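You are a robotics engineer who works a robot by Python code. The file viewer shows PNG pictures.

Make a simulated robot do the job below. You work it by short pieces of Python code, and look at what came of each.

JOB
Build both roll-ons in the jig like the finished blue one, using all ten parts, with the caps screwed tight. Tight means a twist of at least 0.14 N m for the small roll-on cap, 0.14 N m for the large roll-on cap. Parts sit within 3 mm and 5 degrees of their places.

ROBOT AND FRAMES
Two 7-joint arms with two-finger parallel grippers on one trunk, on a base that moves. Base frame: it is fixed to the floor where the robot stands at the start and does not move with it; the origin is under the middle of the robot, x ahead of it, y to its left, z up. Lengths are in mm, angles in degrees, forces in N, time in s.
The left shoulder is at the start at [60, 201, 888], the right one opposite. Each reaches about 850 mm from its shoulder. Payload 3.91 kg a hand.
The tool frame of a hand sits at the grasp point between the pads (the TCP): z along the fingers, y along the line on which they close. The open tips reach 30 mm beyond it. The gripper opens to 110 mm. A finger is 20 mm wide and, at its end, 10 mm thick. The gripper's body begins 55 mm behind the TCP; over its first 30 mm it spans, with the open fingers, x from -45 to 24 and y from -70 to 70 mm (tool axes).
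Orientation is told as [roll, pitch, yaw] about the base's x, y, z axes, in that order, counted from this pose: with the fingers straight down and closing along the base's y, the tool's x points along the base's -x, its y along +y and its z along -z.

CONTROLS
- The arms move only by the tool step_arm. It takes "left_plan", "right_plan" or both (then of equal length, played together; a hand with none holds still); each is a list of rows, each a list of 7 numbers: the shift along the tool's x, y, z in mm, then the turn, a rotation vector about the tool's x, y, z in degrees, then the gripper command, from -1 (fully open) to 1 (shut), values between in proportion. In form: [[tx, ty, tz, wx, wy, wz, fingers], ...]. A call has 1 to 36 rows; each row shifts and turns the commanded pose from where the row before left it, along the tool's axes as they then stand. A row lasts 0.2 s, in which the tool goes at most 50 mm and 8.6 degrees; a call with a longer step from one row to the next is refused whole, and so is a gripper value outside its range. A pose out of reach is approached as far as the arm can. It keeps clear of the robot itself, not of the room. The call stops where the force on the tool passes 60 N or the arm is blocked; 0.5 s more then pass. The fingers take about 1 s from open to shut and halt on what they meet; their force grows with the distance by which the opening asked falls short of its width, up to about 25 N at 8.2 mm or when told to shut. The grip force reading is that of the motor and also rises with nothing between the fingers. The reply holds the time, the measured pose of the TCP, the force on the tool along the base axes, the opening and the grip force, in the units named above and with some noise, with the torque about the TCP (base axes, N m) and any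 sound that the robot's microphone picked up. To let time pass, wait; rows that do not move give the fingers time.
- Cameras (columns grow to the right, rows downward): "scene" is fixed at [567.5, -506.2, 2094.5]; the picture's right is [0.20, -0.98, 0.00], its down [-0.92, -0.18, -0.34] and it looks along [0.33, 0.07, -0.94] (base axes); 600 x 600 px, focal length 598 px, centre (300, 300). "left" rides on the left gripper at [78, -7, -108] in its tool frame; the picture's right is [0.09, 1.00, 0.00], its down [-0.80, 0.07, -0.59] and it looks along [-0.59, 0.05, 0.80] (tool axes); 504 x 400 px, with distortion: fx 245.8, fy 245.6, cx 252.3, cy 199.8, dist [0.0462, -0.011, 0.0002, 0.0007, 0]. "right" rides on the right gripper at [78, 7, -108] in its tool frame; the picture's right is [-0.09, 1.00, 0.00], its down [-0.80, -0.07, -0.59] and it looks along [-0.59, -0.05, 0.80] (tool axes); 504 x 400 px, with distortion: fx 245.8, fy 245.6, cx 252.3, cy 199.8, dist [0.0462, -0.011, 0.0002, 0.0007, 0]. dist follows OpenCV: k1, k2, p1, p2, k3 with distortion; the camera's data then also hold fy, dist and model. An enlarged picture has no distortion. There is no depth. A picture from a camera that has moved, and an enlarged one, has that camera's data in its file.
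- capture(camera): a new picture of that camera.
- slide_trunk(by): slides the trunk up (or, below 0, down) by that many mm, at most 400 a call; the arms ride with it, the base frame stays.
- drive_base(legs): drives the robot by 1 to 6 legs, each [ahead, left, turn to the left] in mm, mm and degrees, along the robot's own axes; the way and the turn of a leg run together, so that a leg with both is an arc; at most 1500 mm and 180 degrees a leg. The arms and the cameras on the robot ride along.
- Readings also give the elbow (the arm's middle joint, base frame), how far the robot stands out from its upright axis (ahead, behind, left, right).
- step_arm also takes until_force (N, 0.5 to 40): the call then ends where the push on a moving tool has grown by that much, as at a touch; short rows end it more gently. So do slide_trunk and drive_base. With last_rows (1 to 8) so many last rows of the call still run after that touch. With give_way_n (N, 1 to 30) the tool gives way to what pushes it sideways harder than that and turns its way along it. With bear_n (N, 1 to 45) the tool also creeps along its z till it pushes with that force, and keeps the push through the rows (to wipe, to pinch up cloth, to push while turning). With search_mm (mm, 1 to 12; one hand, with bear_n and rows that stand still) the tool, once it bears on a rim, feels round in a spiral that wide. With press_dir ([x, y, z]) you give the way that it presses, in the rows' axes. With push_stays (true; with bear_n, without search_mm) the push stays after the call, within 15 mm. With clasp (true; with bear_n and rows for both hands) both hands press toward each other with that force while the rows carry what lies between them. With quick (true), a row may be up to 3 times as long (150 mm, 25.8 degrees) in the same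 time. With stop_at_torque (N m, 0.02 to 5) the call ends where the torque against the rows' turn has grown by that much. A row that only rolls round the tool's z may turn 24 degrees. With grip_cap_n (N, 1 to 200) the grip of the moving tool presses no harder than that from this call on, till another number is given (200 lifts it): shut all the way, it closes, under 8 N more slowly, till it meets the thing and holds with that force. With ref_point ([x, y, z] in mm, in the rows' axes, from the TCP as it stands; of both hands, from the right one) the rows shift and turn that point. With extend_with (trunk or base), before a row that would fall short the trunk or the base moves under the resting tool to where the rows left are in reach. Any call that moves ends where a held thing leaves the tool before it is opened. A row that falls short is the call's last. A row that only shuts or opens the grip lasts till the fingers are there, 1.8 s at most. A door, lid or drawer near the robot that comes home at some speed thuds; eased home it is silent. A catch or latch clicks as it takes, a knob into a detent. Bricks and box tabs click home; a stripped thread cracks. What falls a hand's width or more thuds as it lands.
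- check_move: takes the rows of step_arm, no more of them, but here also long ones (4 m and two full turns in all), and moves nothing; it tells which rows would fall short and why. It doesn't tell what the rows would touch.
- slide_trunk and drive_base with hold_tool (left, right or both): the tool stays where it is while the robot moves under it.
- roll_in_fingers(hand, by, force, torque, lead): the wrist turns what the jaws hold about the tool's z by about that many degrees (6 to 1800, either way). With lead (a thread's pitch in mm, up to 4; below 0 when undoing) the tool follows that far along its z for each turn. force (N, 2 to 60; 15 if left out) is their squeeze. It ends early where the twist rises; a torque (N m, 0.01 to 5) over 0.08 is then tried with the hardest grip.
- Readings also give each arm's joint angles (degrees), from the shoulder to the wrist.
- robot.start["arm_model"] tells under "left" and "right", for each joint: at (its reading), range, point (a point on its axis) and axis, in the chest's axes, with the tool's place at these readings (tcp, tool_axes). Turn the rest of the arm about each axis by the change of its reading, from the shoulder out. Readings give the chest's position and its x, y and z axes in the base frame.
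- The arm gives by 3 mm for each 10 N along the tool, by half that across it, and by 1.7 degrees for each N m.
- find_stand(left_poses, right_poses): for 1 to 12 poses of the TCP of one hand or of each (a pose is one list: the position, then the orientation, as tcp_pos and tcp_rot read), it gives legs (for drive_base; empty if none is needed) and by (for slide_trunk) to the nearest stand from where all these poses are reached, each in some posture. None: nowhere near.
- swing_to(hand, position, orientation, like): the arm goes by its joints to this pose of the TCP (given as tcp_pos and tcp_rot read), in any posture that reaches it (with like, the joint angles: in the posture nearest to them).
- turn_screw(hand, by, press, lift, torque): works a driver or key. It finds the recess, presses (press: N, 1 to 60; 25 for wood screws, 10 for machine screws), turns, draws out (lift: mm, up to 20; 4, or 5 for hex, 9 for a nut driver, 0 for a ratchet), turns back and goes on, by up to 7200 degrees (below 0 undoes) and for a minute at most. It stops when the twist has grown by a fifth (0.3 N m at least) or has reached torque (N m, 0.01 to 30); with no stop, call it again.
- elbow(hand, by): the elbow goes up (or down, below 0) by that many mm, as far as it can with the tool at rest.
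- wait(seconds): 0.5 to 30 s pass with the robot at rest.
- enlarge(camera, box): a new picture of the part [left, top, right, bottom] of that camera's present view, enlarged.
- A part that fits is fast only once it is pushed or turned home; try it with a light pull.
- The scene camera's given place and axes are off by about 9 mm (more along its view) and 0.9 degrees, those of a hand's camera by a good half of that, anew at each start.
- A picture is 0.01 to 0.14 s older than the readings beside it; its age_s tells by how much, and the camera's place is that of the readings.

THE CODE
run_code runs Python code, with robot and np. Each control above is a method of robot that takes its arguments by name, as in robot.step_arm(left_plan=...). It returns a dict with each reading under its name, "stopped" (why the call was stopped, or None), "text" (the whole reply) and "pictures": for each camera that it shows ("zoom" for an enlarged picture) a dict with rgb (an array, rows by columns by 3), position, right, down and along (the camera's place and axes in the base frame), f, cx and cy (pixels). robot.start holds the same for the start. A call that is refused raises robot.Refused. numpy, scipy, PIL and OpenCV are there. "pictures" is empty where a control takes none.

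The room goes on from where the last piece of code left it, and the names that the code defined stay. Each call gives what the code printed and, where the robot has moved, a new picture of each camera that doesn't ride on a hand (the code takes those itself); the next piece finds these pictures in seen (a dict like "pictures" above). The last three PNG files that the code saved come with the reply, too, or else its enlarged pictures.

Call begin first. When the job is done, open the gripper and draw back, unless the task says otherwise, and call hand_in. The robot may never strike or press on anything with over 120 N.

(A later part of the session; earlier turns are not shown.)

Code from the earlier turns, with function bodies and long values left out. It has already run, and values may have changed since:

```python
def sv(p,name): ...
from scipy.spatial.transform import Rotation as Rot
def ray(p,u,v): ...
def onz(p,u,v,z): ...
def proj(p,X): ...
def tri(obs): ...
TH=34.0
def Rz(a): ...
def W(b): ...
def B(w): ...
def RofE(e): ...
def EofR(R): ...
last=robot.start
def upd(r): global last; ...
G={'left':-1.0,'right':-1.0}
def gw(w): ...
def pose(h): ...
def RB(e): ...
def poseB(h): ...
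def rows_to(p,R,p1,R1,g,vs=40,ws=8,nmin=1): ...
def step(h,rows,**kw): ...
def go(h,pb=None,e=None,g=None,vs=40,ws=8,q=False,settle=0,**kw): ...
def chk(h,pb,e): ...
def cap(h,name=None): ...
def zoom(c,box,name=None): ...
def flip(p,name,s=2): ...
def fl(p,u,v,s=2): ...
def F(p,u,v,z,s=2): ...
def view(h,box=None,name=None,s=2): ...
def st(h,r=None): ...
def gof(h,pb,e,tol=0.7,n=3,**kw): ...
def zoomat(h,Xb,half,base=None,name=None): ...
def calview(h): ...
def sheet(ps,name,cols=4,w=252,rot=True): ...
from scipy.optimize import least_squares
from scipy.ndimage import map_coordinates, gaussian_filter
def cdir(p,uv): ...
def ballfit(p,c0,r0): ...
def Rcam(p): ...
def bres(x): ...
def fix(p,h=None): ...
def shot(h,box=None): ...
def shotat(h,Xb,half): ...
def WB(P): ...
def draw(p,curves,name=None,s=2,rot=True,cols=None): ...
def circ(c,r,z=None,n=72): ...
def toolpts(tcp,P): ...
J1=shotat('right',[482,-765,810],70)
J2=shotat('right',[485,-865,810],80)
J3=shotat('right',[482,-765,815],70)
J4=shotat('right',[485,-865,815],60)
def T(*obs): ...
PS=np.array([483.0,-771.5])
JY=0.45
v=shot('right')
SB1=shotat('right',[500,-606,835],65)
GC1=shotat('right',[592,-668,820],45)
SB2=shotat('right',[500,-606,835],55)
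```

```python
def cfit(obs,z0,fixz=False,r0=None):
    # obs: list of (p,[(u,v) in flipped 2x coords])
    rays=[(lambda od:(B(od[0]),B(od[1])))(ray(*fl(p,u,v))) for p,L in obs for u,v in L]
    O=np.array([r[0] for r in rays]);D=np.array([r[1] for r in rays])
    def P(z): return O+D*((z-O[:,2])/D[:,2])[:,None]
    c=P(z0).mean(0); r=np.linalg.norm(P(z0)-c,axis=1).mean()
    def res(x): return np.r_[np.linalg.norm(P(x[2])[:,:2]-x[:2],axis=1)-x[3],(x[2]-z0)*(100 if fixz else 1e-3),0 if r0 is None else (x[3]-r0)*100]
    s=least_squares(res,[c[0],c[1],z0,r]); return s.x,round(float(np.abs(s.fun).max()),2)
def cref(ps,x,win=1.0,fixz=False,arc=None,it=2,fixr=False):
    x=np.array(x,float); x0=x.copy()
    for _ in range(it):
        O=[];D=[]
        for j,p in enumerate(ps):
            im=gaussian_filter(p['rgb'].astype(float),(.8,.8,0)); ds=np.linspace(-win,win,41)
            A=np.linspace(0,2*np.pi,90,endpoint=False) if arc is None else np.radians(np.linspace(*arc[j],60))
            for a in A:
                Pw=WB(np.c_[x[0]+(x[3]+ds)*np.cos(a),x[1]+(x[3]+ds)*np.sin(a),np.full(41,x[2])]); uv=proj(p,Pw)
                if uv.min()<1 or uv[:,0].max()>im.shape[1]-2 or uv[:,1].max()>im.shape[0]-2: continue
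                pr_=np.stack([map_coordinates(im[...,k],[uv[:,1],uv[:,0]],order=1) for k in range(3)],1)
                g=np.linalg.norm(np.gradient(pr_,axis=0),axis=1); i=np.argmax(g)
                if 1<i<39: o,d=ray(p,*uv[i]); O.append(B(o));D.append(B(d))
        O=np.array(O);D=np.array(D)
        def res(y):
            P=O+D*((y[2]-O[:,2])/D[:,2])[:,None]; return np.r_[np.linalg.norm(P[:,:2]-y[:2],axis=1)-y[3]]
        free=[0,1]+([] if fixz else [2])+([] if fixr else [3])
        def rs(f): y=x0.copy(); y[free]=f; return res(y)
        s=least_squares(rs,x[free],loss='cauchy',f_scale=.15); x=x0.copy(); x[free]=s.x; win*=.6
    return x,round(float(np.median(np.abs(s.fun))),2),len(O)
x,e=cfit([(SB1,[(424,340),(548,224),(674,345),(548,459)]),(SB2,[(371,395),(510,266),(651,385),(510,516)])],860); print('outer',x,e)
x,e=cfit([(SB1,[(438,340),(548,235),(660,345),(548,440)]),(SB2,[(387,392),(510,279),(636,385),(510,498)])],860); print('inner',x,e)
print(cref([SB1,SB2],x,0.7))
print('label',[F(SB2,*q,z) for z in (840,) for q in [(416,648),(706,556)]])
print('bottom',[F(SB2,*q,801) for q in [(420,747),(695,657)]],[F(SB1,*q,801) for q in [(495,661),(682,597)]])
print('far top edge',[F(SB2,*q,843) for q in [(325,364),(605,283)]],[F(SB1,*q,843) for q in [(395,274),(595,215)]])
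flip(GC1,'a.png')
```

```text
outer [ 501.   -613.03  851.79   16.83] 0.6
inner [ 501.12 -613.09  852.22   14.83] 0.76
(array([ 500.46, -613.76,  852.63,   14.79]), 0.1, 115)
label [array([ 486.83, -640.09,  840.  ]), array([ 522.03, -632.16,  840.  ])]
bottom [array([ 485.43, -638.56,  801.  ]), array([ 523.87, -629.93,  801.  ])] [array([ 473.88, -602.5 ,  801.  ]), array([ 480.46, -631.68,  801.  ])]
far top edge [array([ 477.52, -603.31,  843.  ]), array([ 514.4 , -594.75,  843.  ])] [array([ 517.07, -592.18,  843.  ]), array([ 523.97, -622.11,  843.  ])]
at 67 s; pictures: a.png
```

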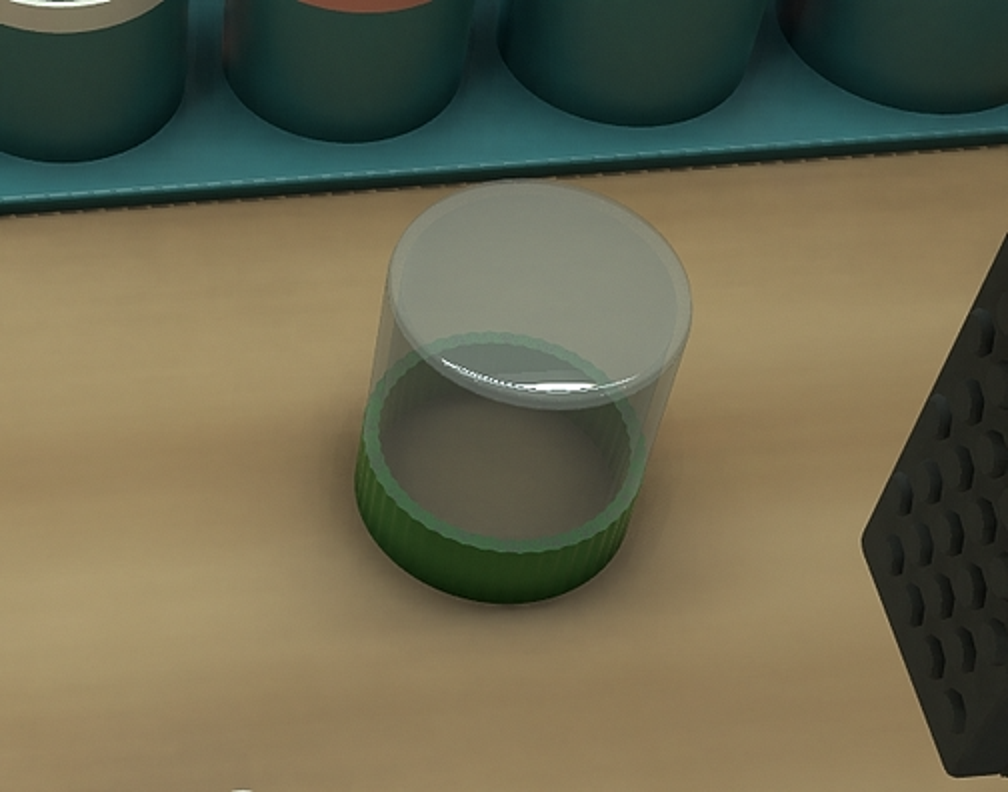

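```python
def grip(h,w=None,g=None,n=1,**kw):
    G[h]=gw(w) if g is None else g
    r=step(h,[[0,0,0,0,0,0,G[h]]]*n,**kw); st(h,r); return r
A=lambda *a: np.array(a,float)
gof('right',A(501,-613.2,905),[0,0,102.7],g=gw(68))
v=shot('right'); flip(v,'a.png')
gof('right',A(501,-613.2,857),[0,0,102.7],vs=15,until_force=6)
v=shot('right'); flip(v,'b.png')
```

```text
right B [ 500.33 -613.22  906.  ] [ -0.2  -0.1 102.6] F [ 0.63 -0.67 -0.6 ] M [-0.02 -0.01  0.05] w 67.9 gf 0.0 elb [ 413. -870. 1263.] q7 -31.1 
right B [ 501.47 -612.42  873.6 ] [ -0.    0.4 102.5] F [0.2  0.47 1.5 ] M [-0.01 -0.08 -0.03] w 67.9 gf 0.3 elb [ 420. -860. 1251.] q7 -29.7 STOP: stopped in row 4 (right hand): the force on the tool changed by as much as was asked; the commanded pose now lies on the row's line, as far along as the tool got
   >> ["stopped in row 4 (right hand): the force on the tool changed by as much as was asked; the commanded pose now lies on the row's line, as far along as the tool got"]
right B [ 501.47 -612.42  873.6 ] [ -0.    0.4 102.5] F [0.2  0.47 1.5 ] M [-0.01 -0.08 -0.03] w 67.9 gf 0.3 elb [ 420. -860. 1251.] q7 -29.7 STOP: stopped in row 4 (right hand): the force on the tool changed by as much as was asked; the commanded pose now lies on the row's line, as far along as the tool got
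   >> ["stopped in row 4 (right hand): the force on the tool changed by as much as was asked; the commanded pose now lies on the row's line, as far along as the tool got"]
at 72 s; pictures: scene, a.png, b.png
```

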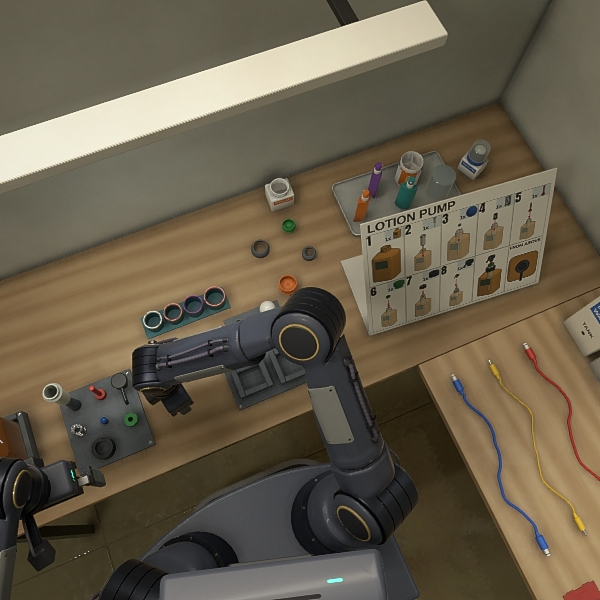

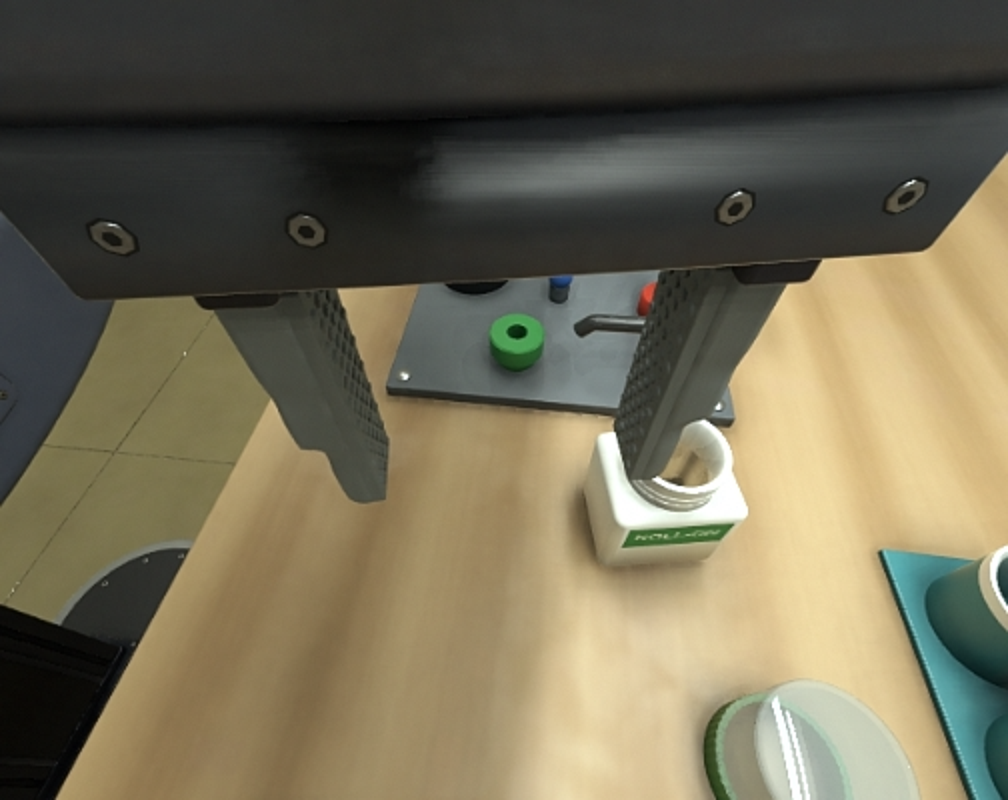

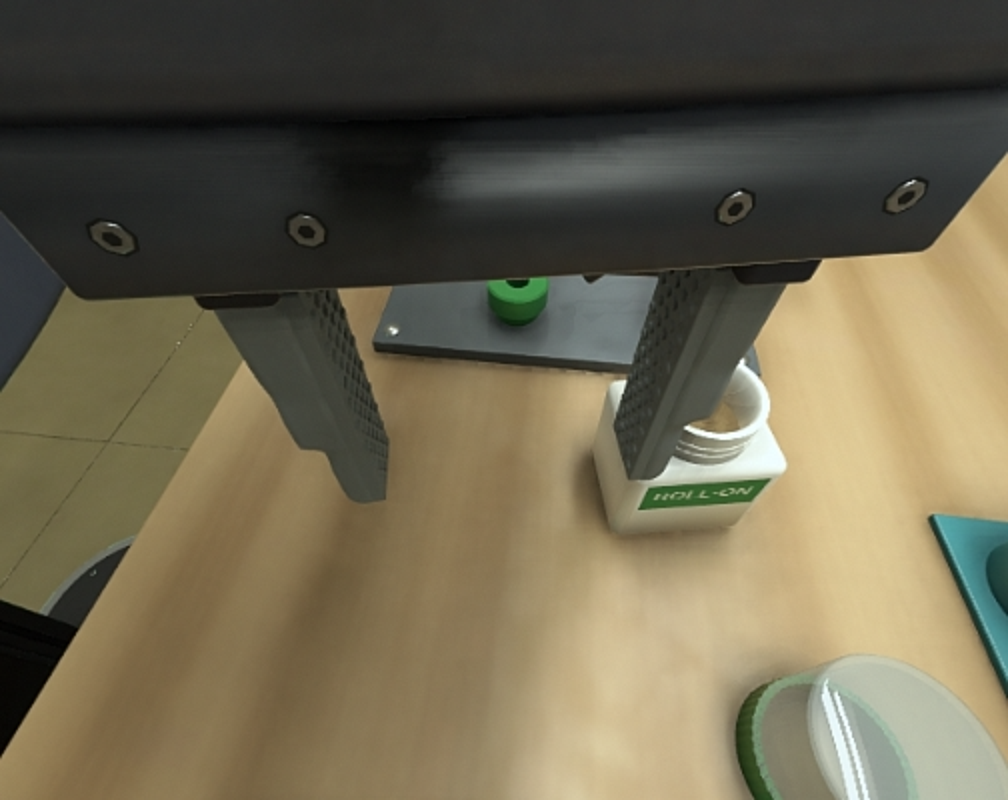

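```python
go('right',A(501,-613,945),[0,0,102.7],vs=25)
gof('right',A(550,-630,945),[0,0,100],g=-1)
v=shot('right'); flip(v,'a.png')
SB3=shotat('right',[552,-603,835],60); flip(SB3,'b.png')
```

```text
right B [ 502.83 -613.45  945.8 ] [  0.3  -0.3 103. ] F [ 0.69 -0.59 -0.8 ] M [-0.03 -0.02  0.03] w 67.9 gf 0.0 elb [ 395. -879. 1279.] q7 -34.5 
right B [ 549.16 -630.23  943.4 ] [ -0.3  -0.2 100.3] F [0.03 0.58 0.4 ] M [0.02 0.05 0.03] w 110.0 gf 0.1 elb [ 408. -886. 1264.] q7 -38.8
at 75 s; pictures: scene, a.png, b.png
```

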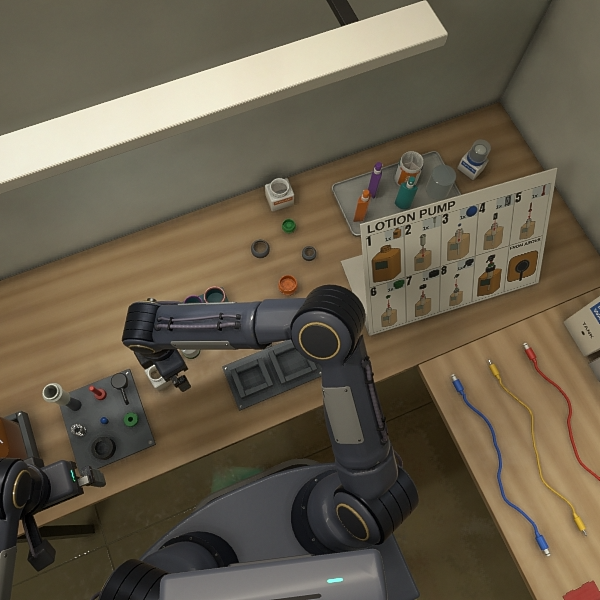

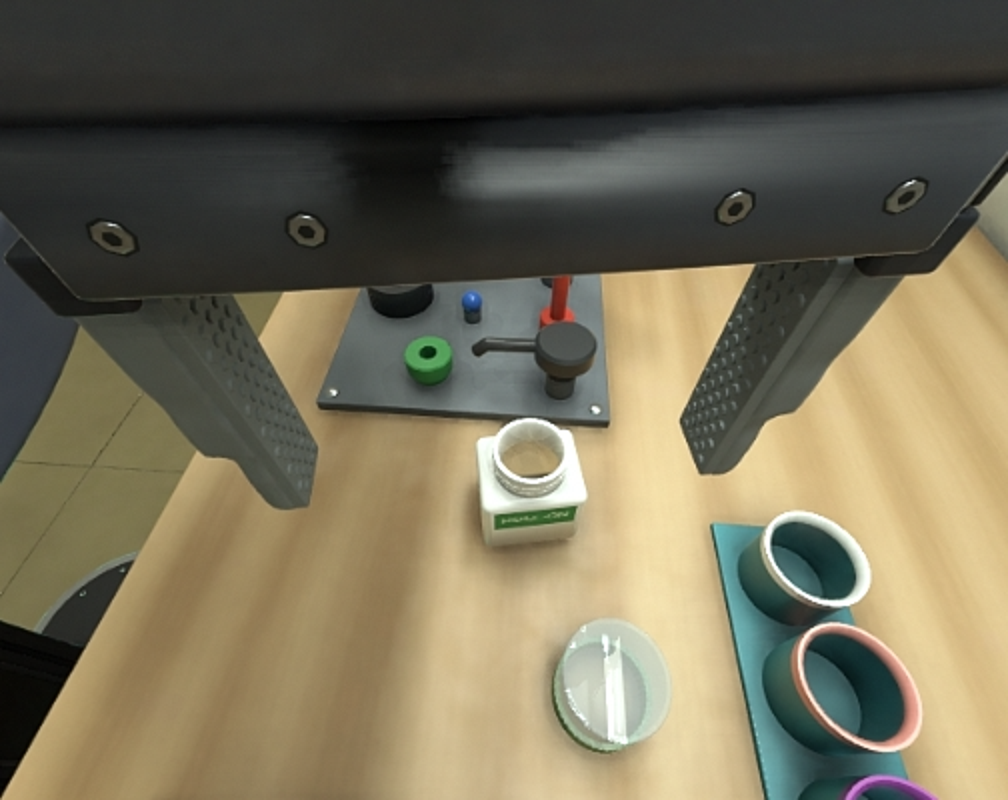

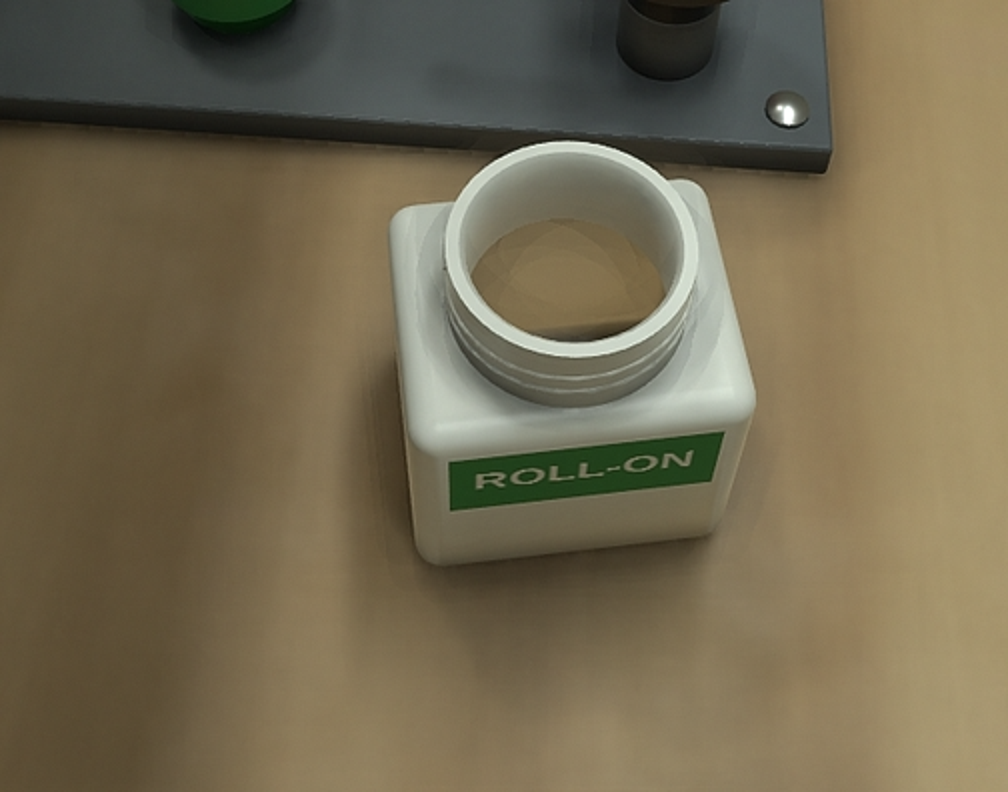

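```python
x,e=cfit([(SB3,[(445,250),(566,141),(698,245),(575,358)])],852.2,fixz=True); print('outer',x,e)
x,e,n=cref([SB3],x,0.6,fixz=True); print(x,e)
print('label',[F(SB3,*q,836) for q in [(449,462),(724,432)]],'bottom',[F(SB3,*q,801) for q in [(445,565),(705,537)]])
sb=x.copy()
for i in range(5):
    r=upd(robot.wait(seconds=0.5)); print(poseB('right'), B(cap('right')['position']), B(last['chest position']))
for i in range(6):
    r=step('right',[[0,0.5,0,0,0,0,-1]]); print(poseB('right'))
for i in range(6):
    r=step('right',[[0,-0.5,0,0,0,0,-1]]); print(poseB('right'))
```

```text
outer [ 560.1  -588.54  852.2    16.93] 0.09
[ 560.04 -588.42  852.2    16.91] 0.06
label [array([ 546.  , -613.48,  836.  ]), array([ 582.16, -605.91,  836.  ])] bottom [array([ 544.92, -613.61,  801.  ]), array([ 583.42, -605.79,  801.  ])]
(array([ 549.05, -630.04,  943.4 ]), array([ -0.3,  -0.2, 100.3])) [ 558.06 -708.97 1052.1 ] [ 100.78 -679.65 1036.2 ]
(array([ 549.05, -630.04,  943.4 ]), array([ -0.3,  -0.2, 100.3])) [ 558.06 -708.97 1052.2 ] [ 100.78 -679.65 1036.2 ]
(array([ 549.05, -630.04,  943.4 ]), array([ -0.3,  -0.2, 100.3])) [ 558.06 -708.97 1052.1 ] [ 100.78 -679.65 1036.2 ]
(array([ 549.05, -630.04,  943.4 ]), array([ -0.3,  -0.2, 100.3])) [ 558.06 -708.97 1052.1 ] [ 100.78 -679.65 1036.2 ]
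(array([ 549.05, -630.04,  943.4 ]), array([ -0.3,  -0.2, 100.3])) [ 558.06 -708.97 1052.2 ] [ 100.78 -679.65 1036.2 ]
(array([ 549.05, -630.04,  943.4 ]), array([ -0.3,  -0.2, 100.3]))
(array([ 548.75, -630.32,  943.  ]), array([ -0.3,  -0.2, 100.3]))
(array([ 547.94, -629.9 ,  943.5 ]), array([ -0.3,  -0.2, 100.3]))
(array([ 548.14, -630.15,  943.5 ]), array([ -0.3,  -0.2, 100.3]))
(array([ 548.11, -630.01,  943.5 ]), array([ -0.3,  -0.2, 100.3]))
(array([ 547.27, -631.61,  941.3 ]), array([ -0.3,  -0.2, 100.3]))
(array([ 547.85, -631.28,  942.9 ]), array([ -0.3,  -0.2, 100.3]))
(array([ 548.38, -631.4 ,  943.2 ]), array([ -0.3,  -0.2, 100.3]))
(array([ 548.44, -629.87,  943.3 ]), array([ -0.3,  -0.2, 100.3]))
(array([ 548.55, -630.79,  942.7 ]), array([ -0.3,  -0.2, 100.3]))
(array([ 549.3 , -630.93,  942.9 ]), array([ -0.3,  -0.2, 100.3]))
(array([ 549.3 , -630.93,  942.8 ]), array([ -0.3,  -0.2, 100.3]))
at 83 s; pictures: scene
```

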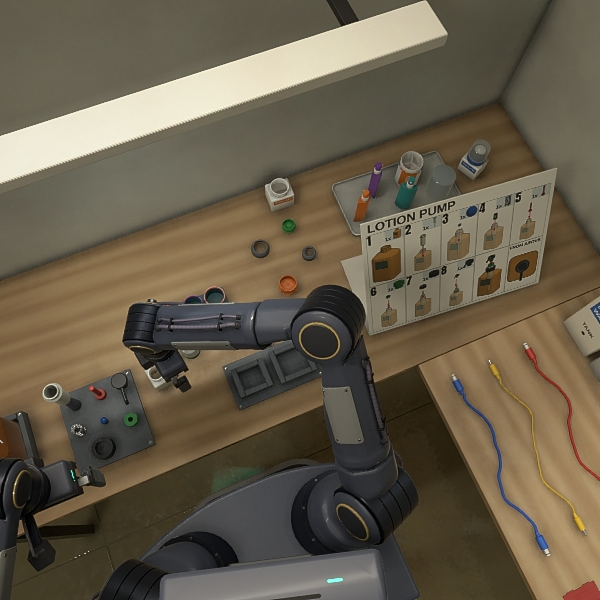

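```python
def gof(h,pb,e,tol=0.7,n=5,q=False,**kw):
    pb=np.asarray(pb,float); R1=RB(e) if np.ndim(e)==1 else Rz(TH)@e
    r=go(h,pb,e,q=True,settle=1,**kw); kw={k:v for k,v in kw.items() if k in('until_force',)}
    for i in range(n):
        p,R=pose(h); dp=W(pb)-p; dr=Rot.from_matrix(R.T@R1).as_rotvec(degrees=True)
        if r['stopped'] or (np.linalg.norm(dp[:2])<tol and abs(dp[2])<2*tol and np.linalg.norm(dr)<.45): break
        if np.linalg.norm(dp)>15 or np.linalg.norm(dr)>6: print('large residual',dp,dr); break
        r=step(h,[[*map(float,.65*(R.T@dp)),*map(float,.65*dr),G[h]],[0,0,0,0,0,0,G[h]]],**kw)
    if not q and not r['stopped']: st(h,r)
    return r
gof('right',A(560,-588.4,900),[0,0,101.7],g=gw(70))
v=shot('right'); draw(v,[circ(sb,sb[3])],'a.png');
```

```text
right B [ 559.96 -587.22  900.  ] [ -0.3   0.1 101.7] F [ 0.33 -0.22  1.2 ] M [ 0.03 -0.03 -0.01] w 69.7 gf 0.1 elb [ 431. -842. 1233.] q7 -37.7
at 87 s; pictures: scene, a.png
```

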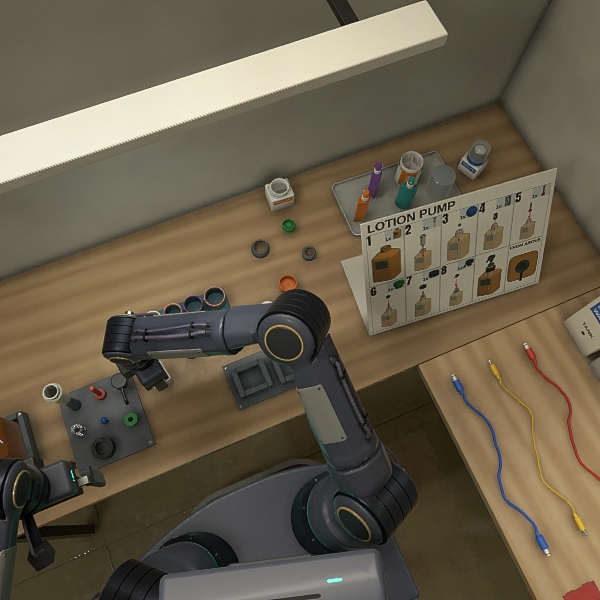

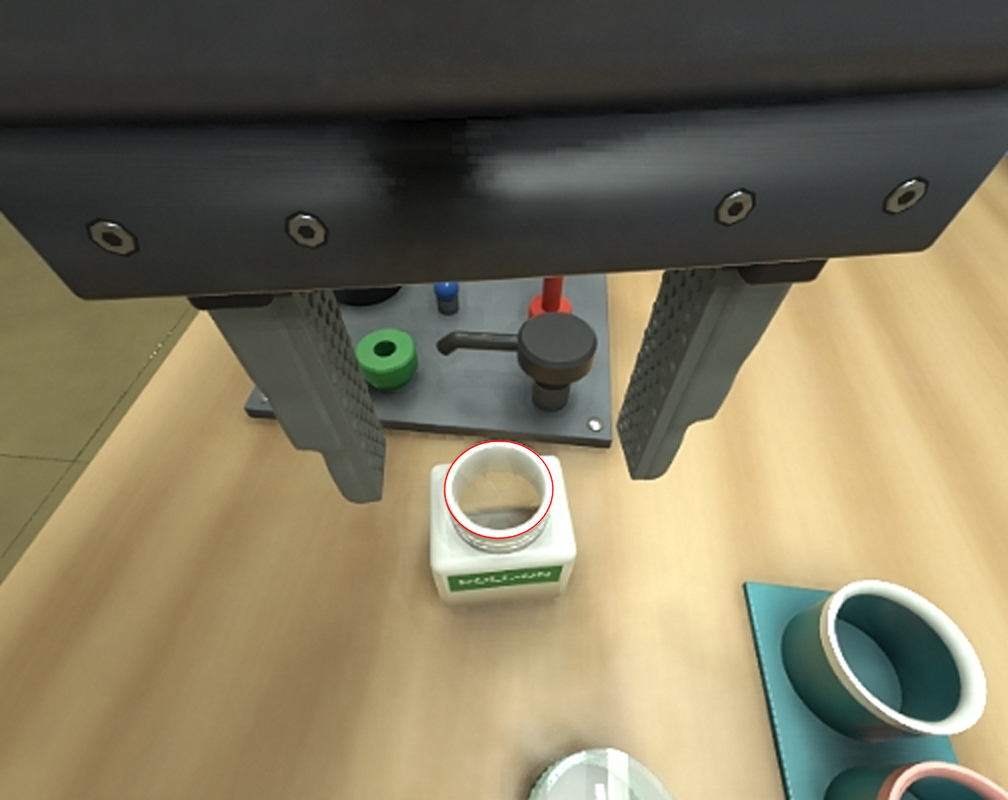

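```python
r=gof('right',A(560,-588.4,857),[0,0,101.7],vs=15,until_force=5)
if not r['stopped']:
    grip('right',g=1,grip_cap_n=20); grip('right',g=1,n=2)
    gp=pose('right')
    v=shot('right'); draw(v,[circ(sb,sb[3])],'a.png')
    go('right',A(560,-588.4,930),[0,0,101.7],vs=20,settle=1)
    v=shot('right',[170,90,340,225]); flip(v,'b.png')
```

```text
right B [ 559.93 -588.52  857.6 ] [  0.1  -0.2 101.6] F [ 0.17  0.25 -0.1 ] M [ 0.03 -0.01  0.01] w 69.7 gf 0.1 elb [ 449. -837. 1214.] q7 -36.2 
right B [ 560.07 -588.5   858.  ] [  0.4  -0.1 101.7] F [-1.88  0.79  2.1 ] M [ 0.04 -0.01 -0.01] w 46.7 gf 19.0 elb [ 446. -837. 1211.] q7 -36.4 
right B [ 560.15 -588.55  858.  ] [  0.4  -0.1 101.7] F [0.06 0.08 1.1 ] M [ 0.01  0.01 -0.01] w 46.7 gf 19.1 elb [ 446. -837. 1211.] q7 -36.4 
right B [ 559.71 -587.77  929.8 ] [  0.    0.  101.5] F [0.22 0.33 0.2 ] M [ 0.01  0.02 -0.03] w 46.7 gf 18.6 elb [ 426. -852. 1247.] q7 -38.6
at 92 s; pictures: scene, a.png, b.png
```

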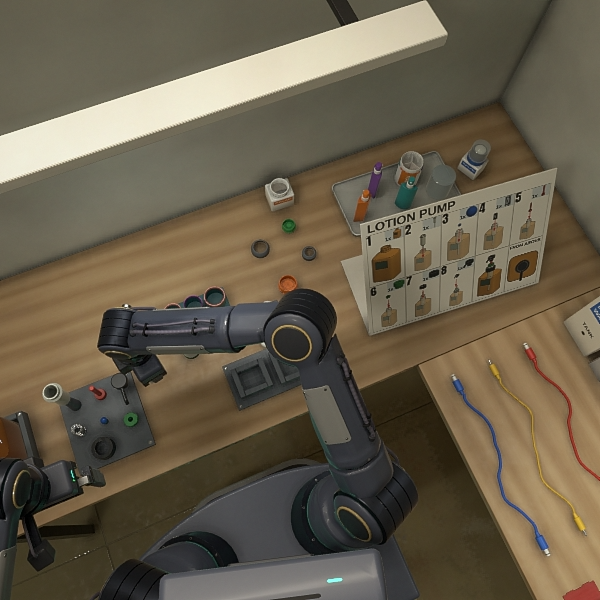

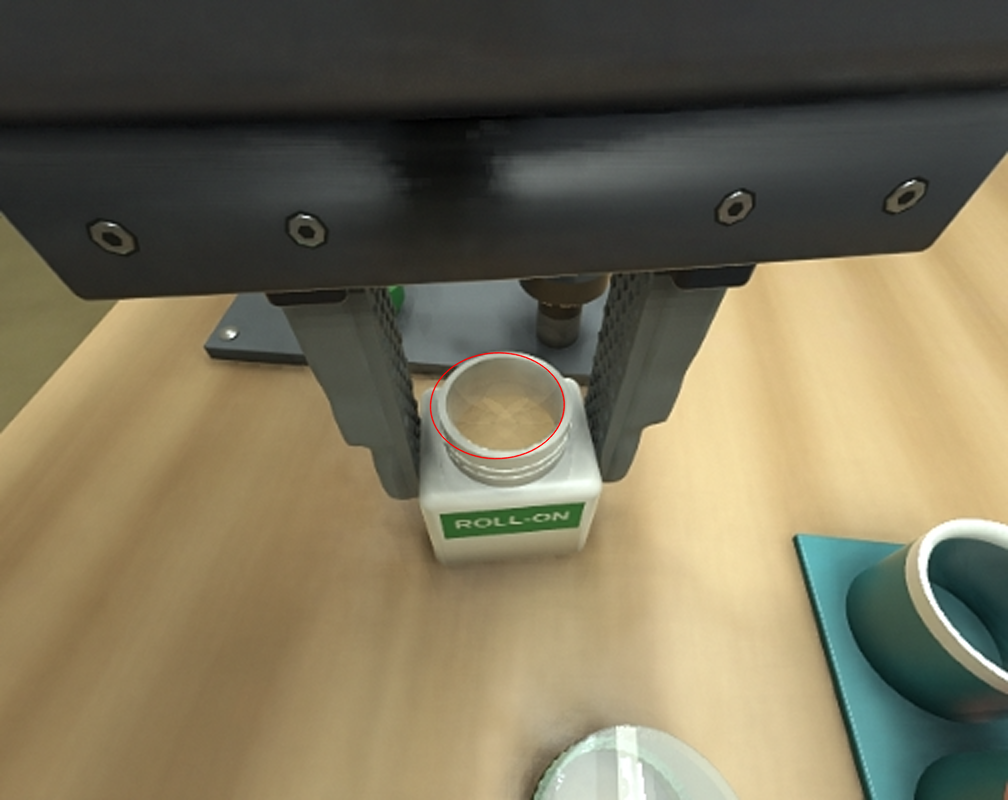

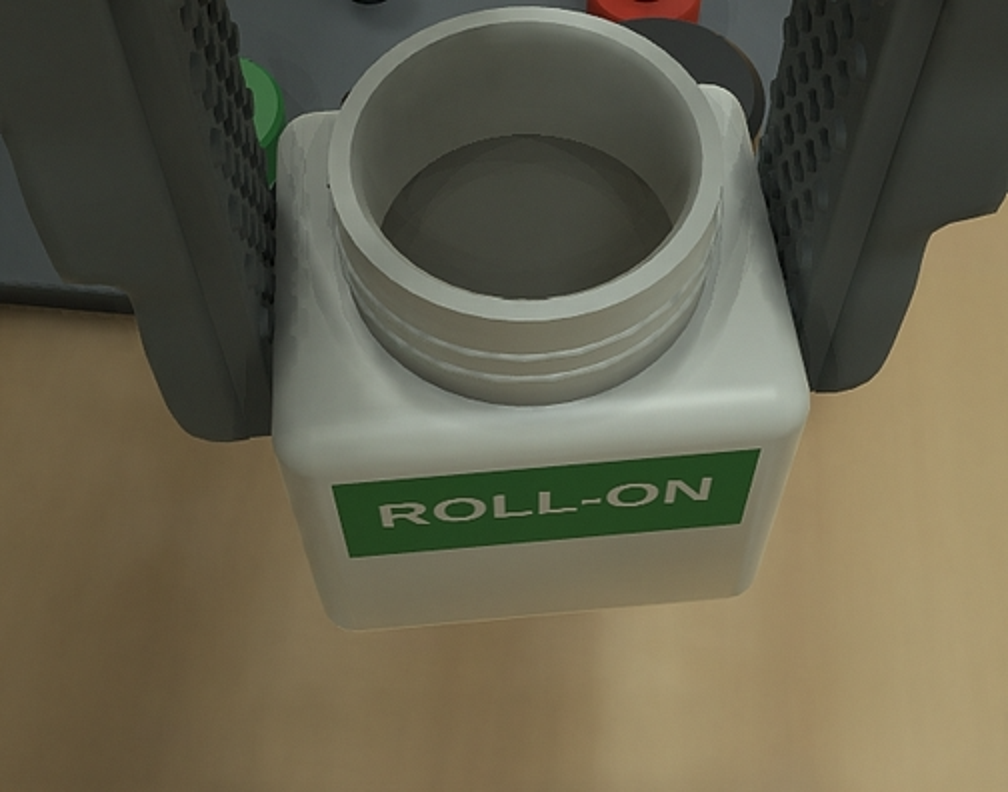

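```python
def intool(v,Xb): return v['tcp'][1].T@(W(Xb[:3])-v['tcp'][0])
zt=poseB('right')[0][2]
x,e=cfit([(v,[(329,165),(527,6),(723,165),(530,321)])],zt-5.8,fixz=True); x,e,n=cref([v],x,0.5,fixz=True); print(x,e,intool(v,x))
off=intool(v,x)
print('label',[intool(v,F(v,*q,zt-22)) for q in [(332,486),(761,448)]])
def tcp_for(Xb,e,off): return np.asarray(Xb,float)-B(RB(e)@off)
go('right',A(500,-740,940),[0,0,30],q=True)
tp=tcp_for([*PS,852.2+3+30],[0,0,JY],off); print(tp)
gof('right',tp,[0,0,JY])
v=shot('right',[150,50,360,215])
def rect(c,a,b,z,yaw=JY): return np.array([np.r_[c[:2],z]+Rz(yaw)@[i*a/2,j*b/2,0] for i,j in [(1,1),(1,-1),(-1,-1),(-1,1),(1,1)]])
draw(v,[rect(PS,63.7,70.5,822),rect(PS,40.2,47.2,820)],'a.png');
```

```text
[ 561.59 -588.43  924.     16.82] 0.05 [ 1.02 -1.71  5.8 ]
label [array([22.6 , 16.57, 22.  ]), array([ 22.35, -19.96,  22.  ])]
[ 484.   -769.78  891.  ]
right B [ 483.92 -769.7   889.8 ] [-0.1  0.   0.4] F [ 0.62  0.91 -0.3 ] M [-0.01  0.01  0.  ] w 46.7 gf 19.0 elb [ 337. -926. 1324.] q7 46.5
at 97 s; pictures: scene, a.png
```

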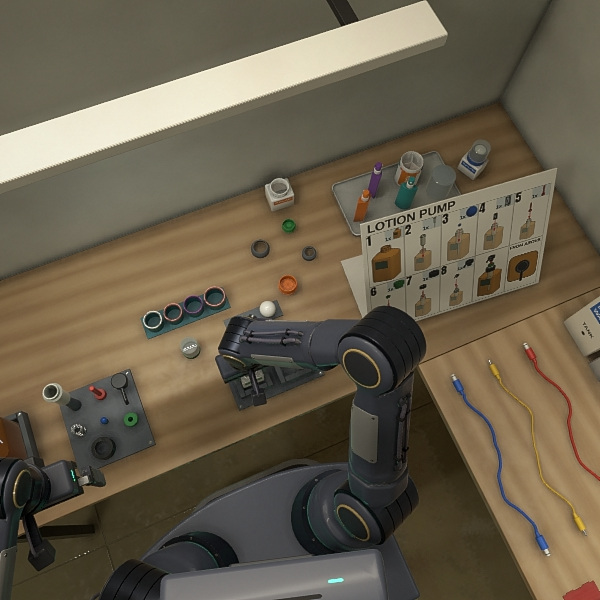

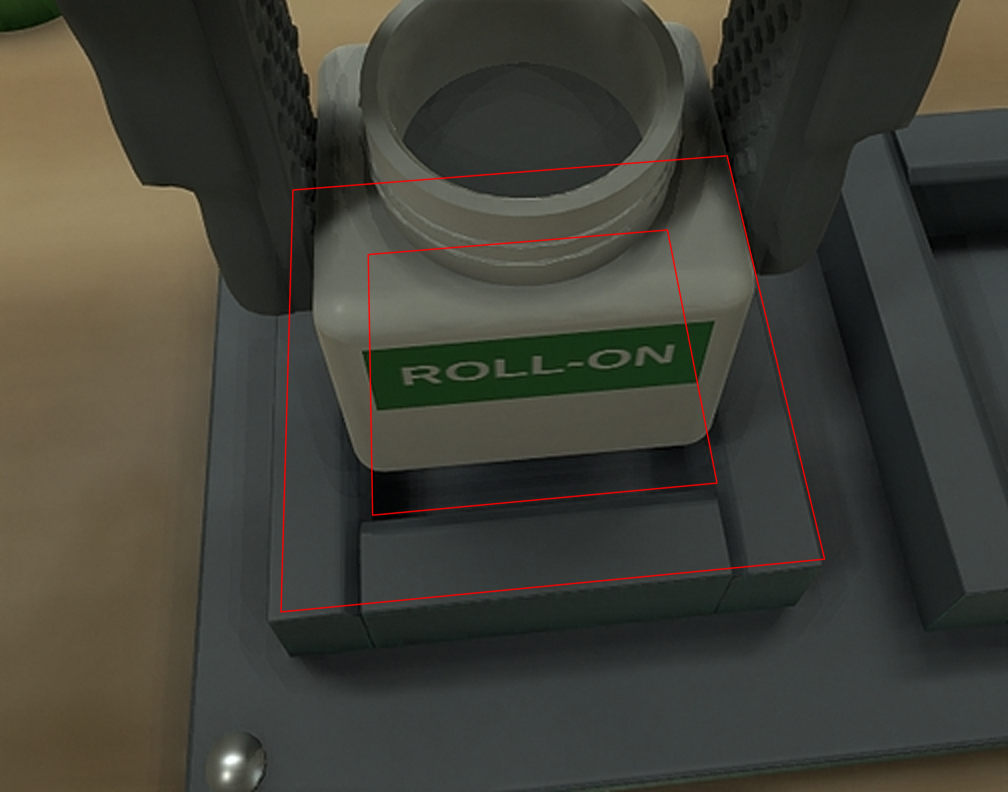

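```python
c1,c2=F(v,270,620,822),F(v,822,562,822); mid=(c1+c2)/2; print(c1,c2,mid+Rz(JY)@[31.85,0,0])
pc=mid+Rz(JY)@[31.85,0,0]
tp=tcp_for([pc[0],pc[1],852.2+3+23],[0,0,JY],off); gof('right',tp,[0,0,JY],tol=.5)
def down(h,dz,f,vs=3,**kw):
    p,R=pose(h); n=int(np.ceil(abs(dz)/vs)); d=R.T@np.array([0,0,-dz/n])
    r=step(h,[[*map(float,d),0,0,0,G[h]]]*n,until_force=f,**kw); st(h,r); return r
r=down('right',27,5,vs=2)
v=shot('right',[150,50,360,215]); flip(v,'a.png')
```

```text
[ 449.95 -735.23  822.  ] [ 451.02 -806.63  822.  ] [ 482.33 -770.68  822.  ]
right B [ 484.49 -768.51  884.  ] [-0.1 -0.3  0.5] F [-0.77  0.64 -0.2 ] M [-0.    0.01  0.05] w 46.7 gf 19.4 elb [ 340. -924. 1324.] q7 47.3 
right B [ 483.26 -769.61  882.5 ] [-0.1 -0.5  0.4] F [ 0.03 -0.5  -1.  ] M [-0.01 -0.03 -0.01] w 46.7 gf 19.4 elb [ 340. -924. 1324.] q7 47.4 STOP: stopped in row 3 (right hand): the force on the tool changed by as much as was asked; the commanded pose now lies on the row's line, as far along as the tool got
   >> ["stopped in row 3 (right hand): the force on the tool changed by as much as was asked; the commanded pose now lies on the row's line, as far along as the tool got"]
at 101 s; pictures: scene, a.png
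```

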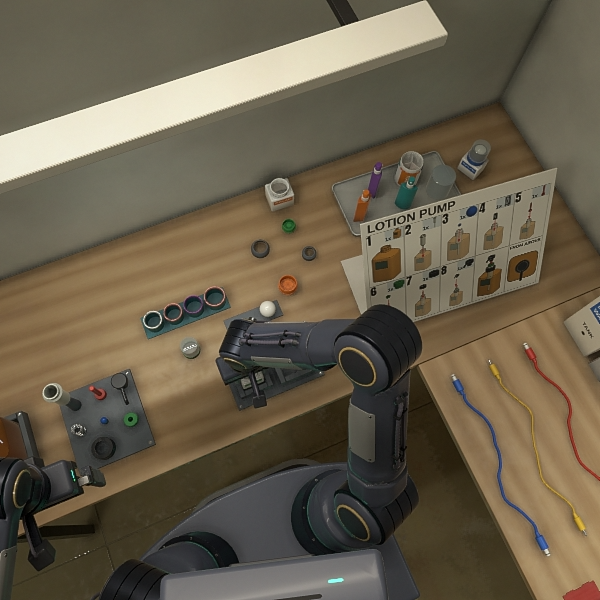

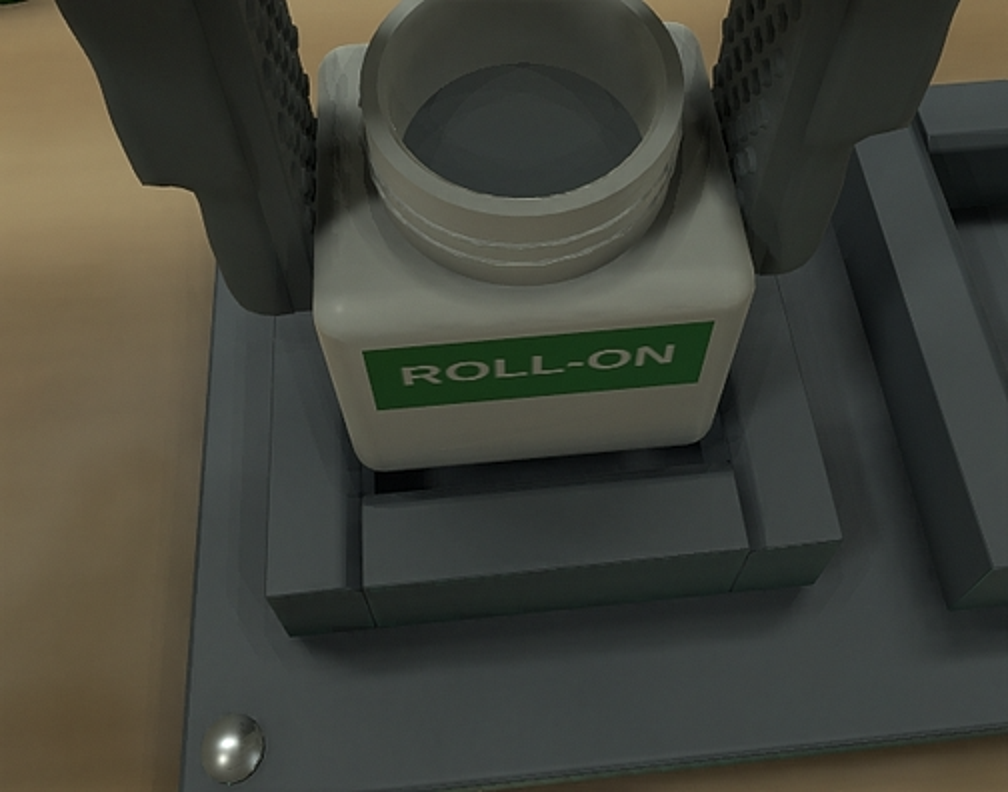

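```python
def st(h,r=None):
    p,e=poseB(h)
    print(h,'B',p,e,'F',B(last[h+'_contact_force']),'M',B(last[h+'_moment']),'w',last[h+'_grip_width'],'gf',last[h+'_grip_force'],'elb',B(last[h+'_elbow']).round(),'q7',last[h+'_joint angles'][6])
    if r is not None:
        ex=[l for l in r['text'].split('\n') if not l.startswith(('time','left_','right_','trunk travel','robot x','stands out','chest ','left joints allow','right joints allow'))]
        if ex: print('   >>',ex)
for i in range(4):
    r=down('right',2,8,vs=1)
    if r['stopped']: break
v=shot('right',[150,50,360,215]); flip(v,'a.png')
```

```text
right B [ 483.68 -769.53  882.1 ] [ 0.  -0.2  0.4] F [ 0.68 -2.75  5.3 ] M [-0.06  0.05  0.04] w 46.7 gf 19.0 elb [ 342. -919. 1320.] q7 47.2
right B [ 483.23 -769.83  882.3 ] [-0.1 -0.3  0.7] F [-1.05 -4.24 10.9 ] M [-0.02  0.09  0.06] w 46.7 gf 19.3 elb [ 342. -919. 1320.] q7 47.2
right B [ 483.15 -770.14  881.9 ] [ 0.1 -0.4  0.6] F [-1.56 -5.71 15.4 ] M [0.08 0.09 0.08] w 46.8 gf 19.2 elb [ 342. -919. 1320.] q7 47.1
right B [ 482.9  -769.97  874.5 ] [-0.3 -0.3  0.4] F [-0.37 -2.16  0.  ] M [-0.1   0.04  0.05] w 46.7 gf 19.5 elb [ 345. -919. 1318.] q7 47.9
at 104 s; pictures: scene, a.png
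```

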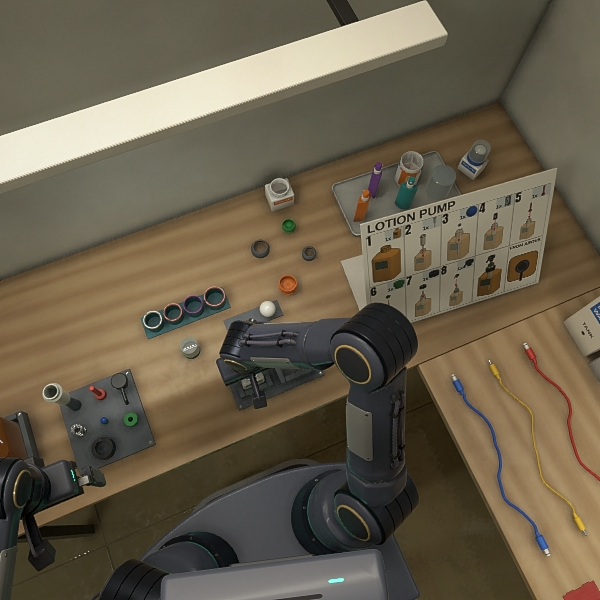

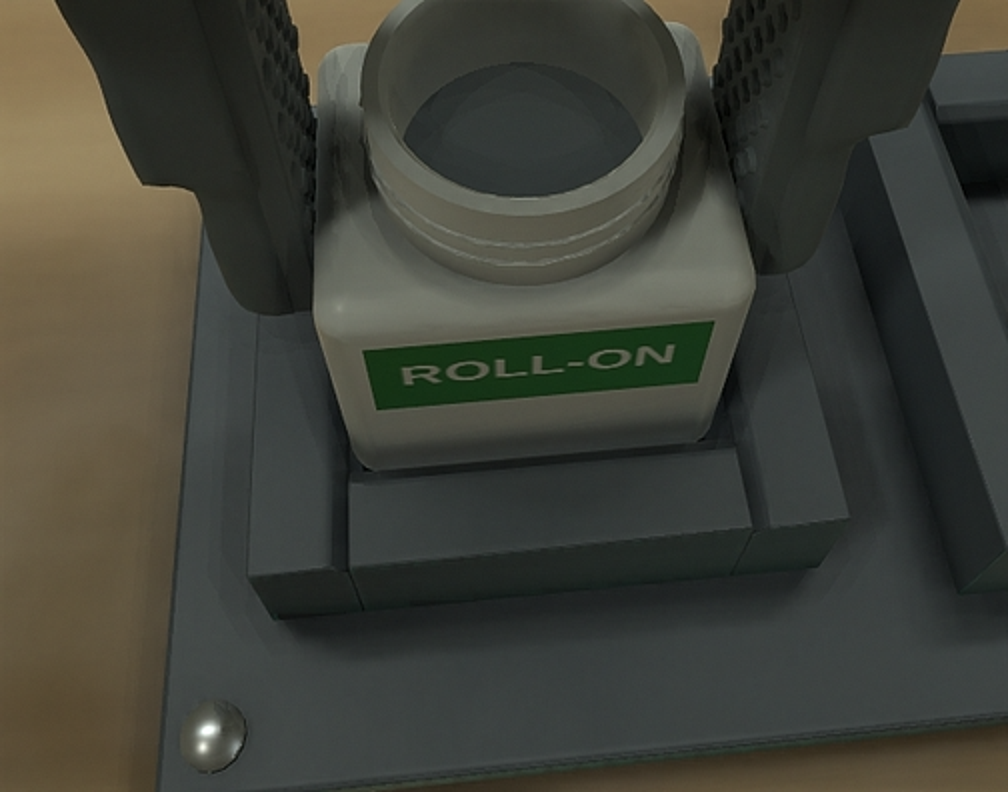

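```python
def rel(h,db,n=1,**kw):
    p,R=pose(h); d=R.T@W(db)/n
    r=step(h,[[*map(float,d),0,0,0,G[h]]]*n+[[0,0,0,0,0,0,G[h]]]*(0 if kw else 2),**kw); st(h,r); return r
rel('right',[0,-0.8,0])
r=down('right',20,7,vs=2)
```

```text
right B [ 482.73 -769.5   874.2 ] [-0.2 -0.2  0.6] F [-1.84 -2.01  1.  ] M [-0.06  0.1   0.04] w 46.7 gf 19.0 elb [ 344. -920. 1319.] q7 47.7
right B [ 483.62 -769.61  863.9 ] [ 0.1 -0.3  0.5] F [-1.49  1.37  1.1 ] M [0.04 0.1  0.02] w 46.7 gf 19.3 elb [ 356. -918. 1315.] q7 48.2
   >> ["stopped in row 8 (right hand): the force on the tool changed by as much as was asked; the commanded pose now lies on the row's line, as far along as the tool got"]
at 107 s; pictures: scene
```

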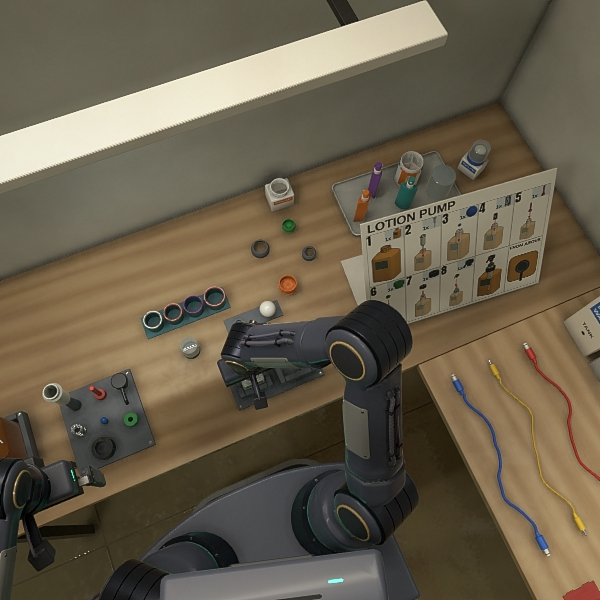

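```python
rel('right',[0,0,-2])
rel('right',[0,0,1.5])
grip('right',62)
go('right',A(483.5,-770,915),[0,0,0.4],vs=20,settle=1)
N1=shotat('right',[483,-771,845],55); flip(N1,'a.png')
gof('right',A(483,-775,925),[0,0,-90],g=-1,n=1)
N2=shotat('right',[483,-771,845],55); flip(N2,'b.png')
for z0 in (855,856.5,858):
    print(cref([N1,N2],[482.7,-771,z0,16.85],1.0,it=3))
```

```text
right B [ 483.68 -769.53  863.8 ] [-0.  -0.2  0.5] F [-2.89 -1.07  7.7 ] M [0.01 0.12 0.04] w 46.7 gf 19.5 elb [ 356. -918. 1315.] q7 48.2
right B [ 483.68 -769.53  863.8 ] [-0.1 -0.1  0.5] F [-2.75 -1.4   5.2 ] M [0.07 0.11 0.01] w 46.7 gf 19.2 elb [ 351. -919. 1316.] q7 48.2
right B [ 483.53 -769.92  864.3 ] [0.1 0.  0.6] F [ 0.52 -0.83  0.4 ] M [ 0.01 -0.01 -0.01] w 61.9 gf 0.1 elb [ 353. -919. 1313.] q7 47.9
right B [ 482.01 -770.21  913.3 ] [-0.2 -0.3  0.6] F [-0.58  0.39 -0.5 ] M [ 0.02 -0.    0.01] w 61.9 gf 0.1 elb [ 320. -932. 1333.] q7 45.1
right B [ 482.62 -774.49  926.  ] [  0.    0.  -90.1] F [-1.06 -0.49  0.2 ] M [-0.03 -0.02  0.  ] w 110.0 gf 0.1 elb [ 291. -896. 1350.] q7 122.1
(array([ 482.7 , -770.82,  856.92,   16.71]), 0.13, 123)
(array([ 482.64, -770.53,  857.44,   16.58]), 0.14, 118)
(array([ 482.58, -771.61,  858.95,   16.72]), 0.05, 144)
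at 114 s; pictures: scene, a.png, b.png
```

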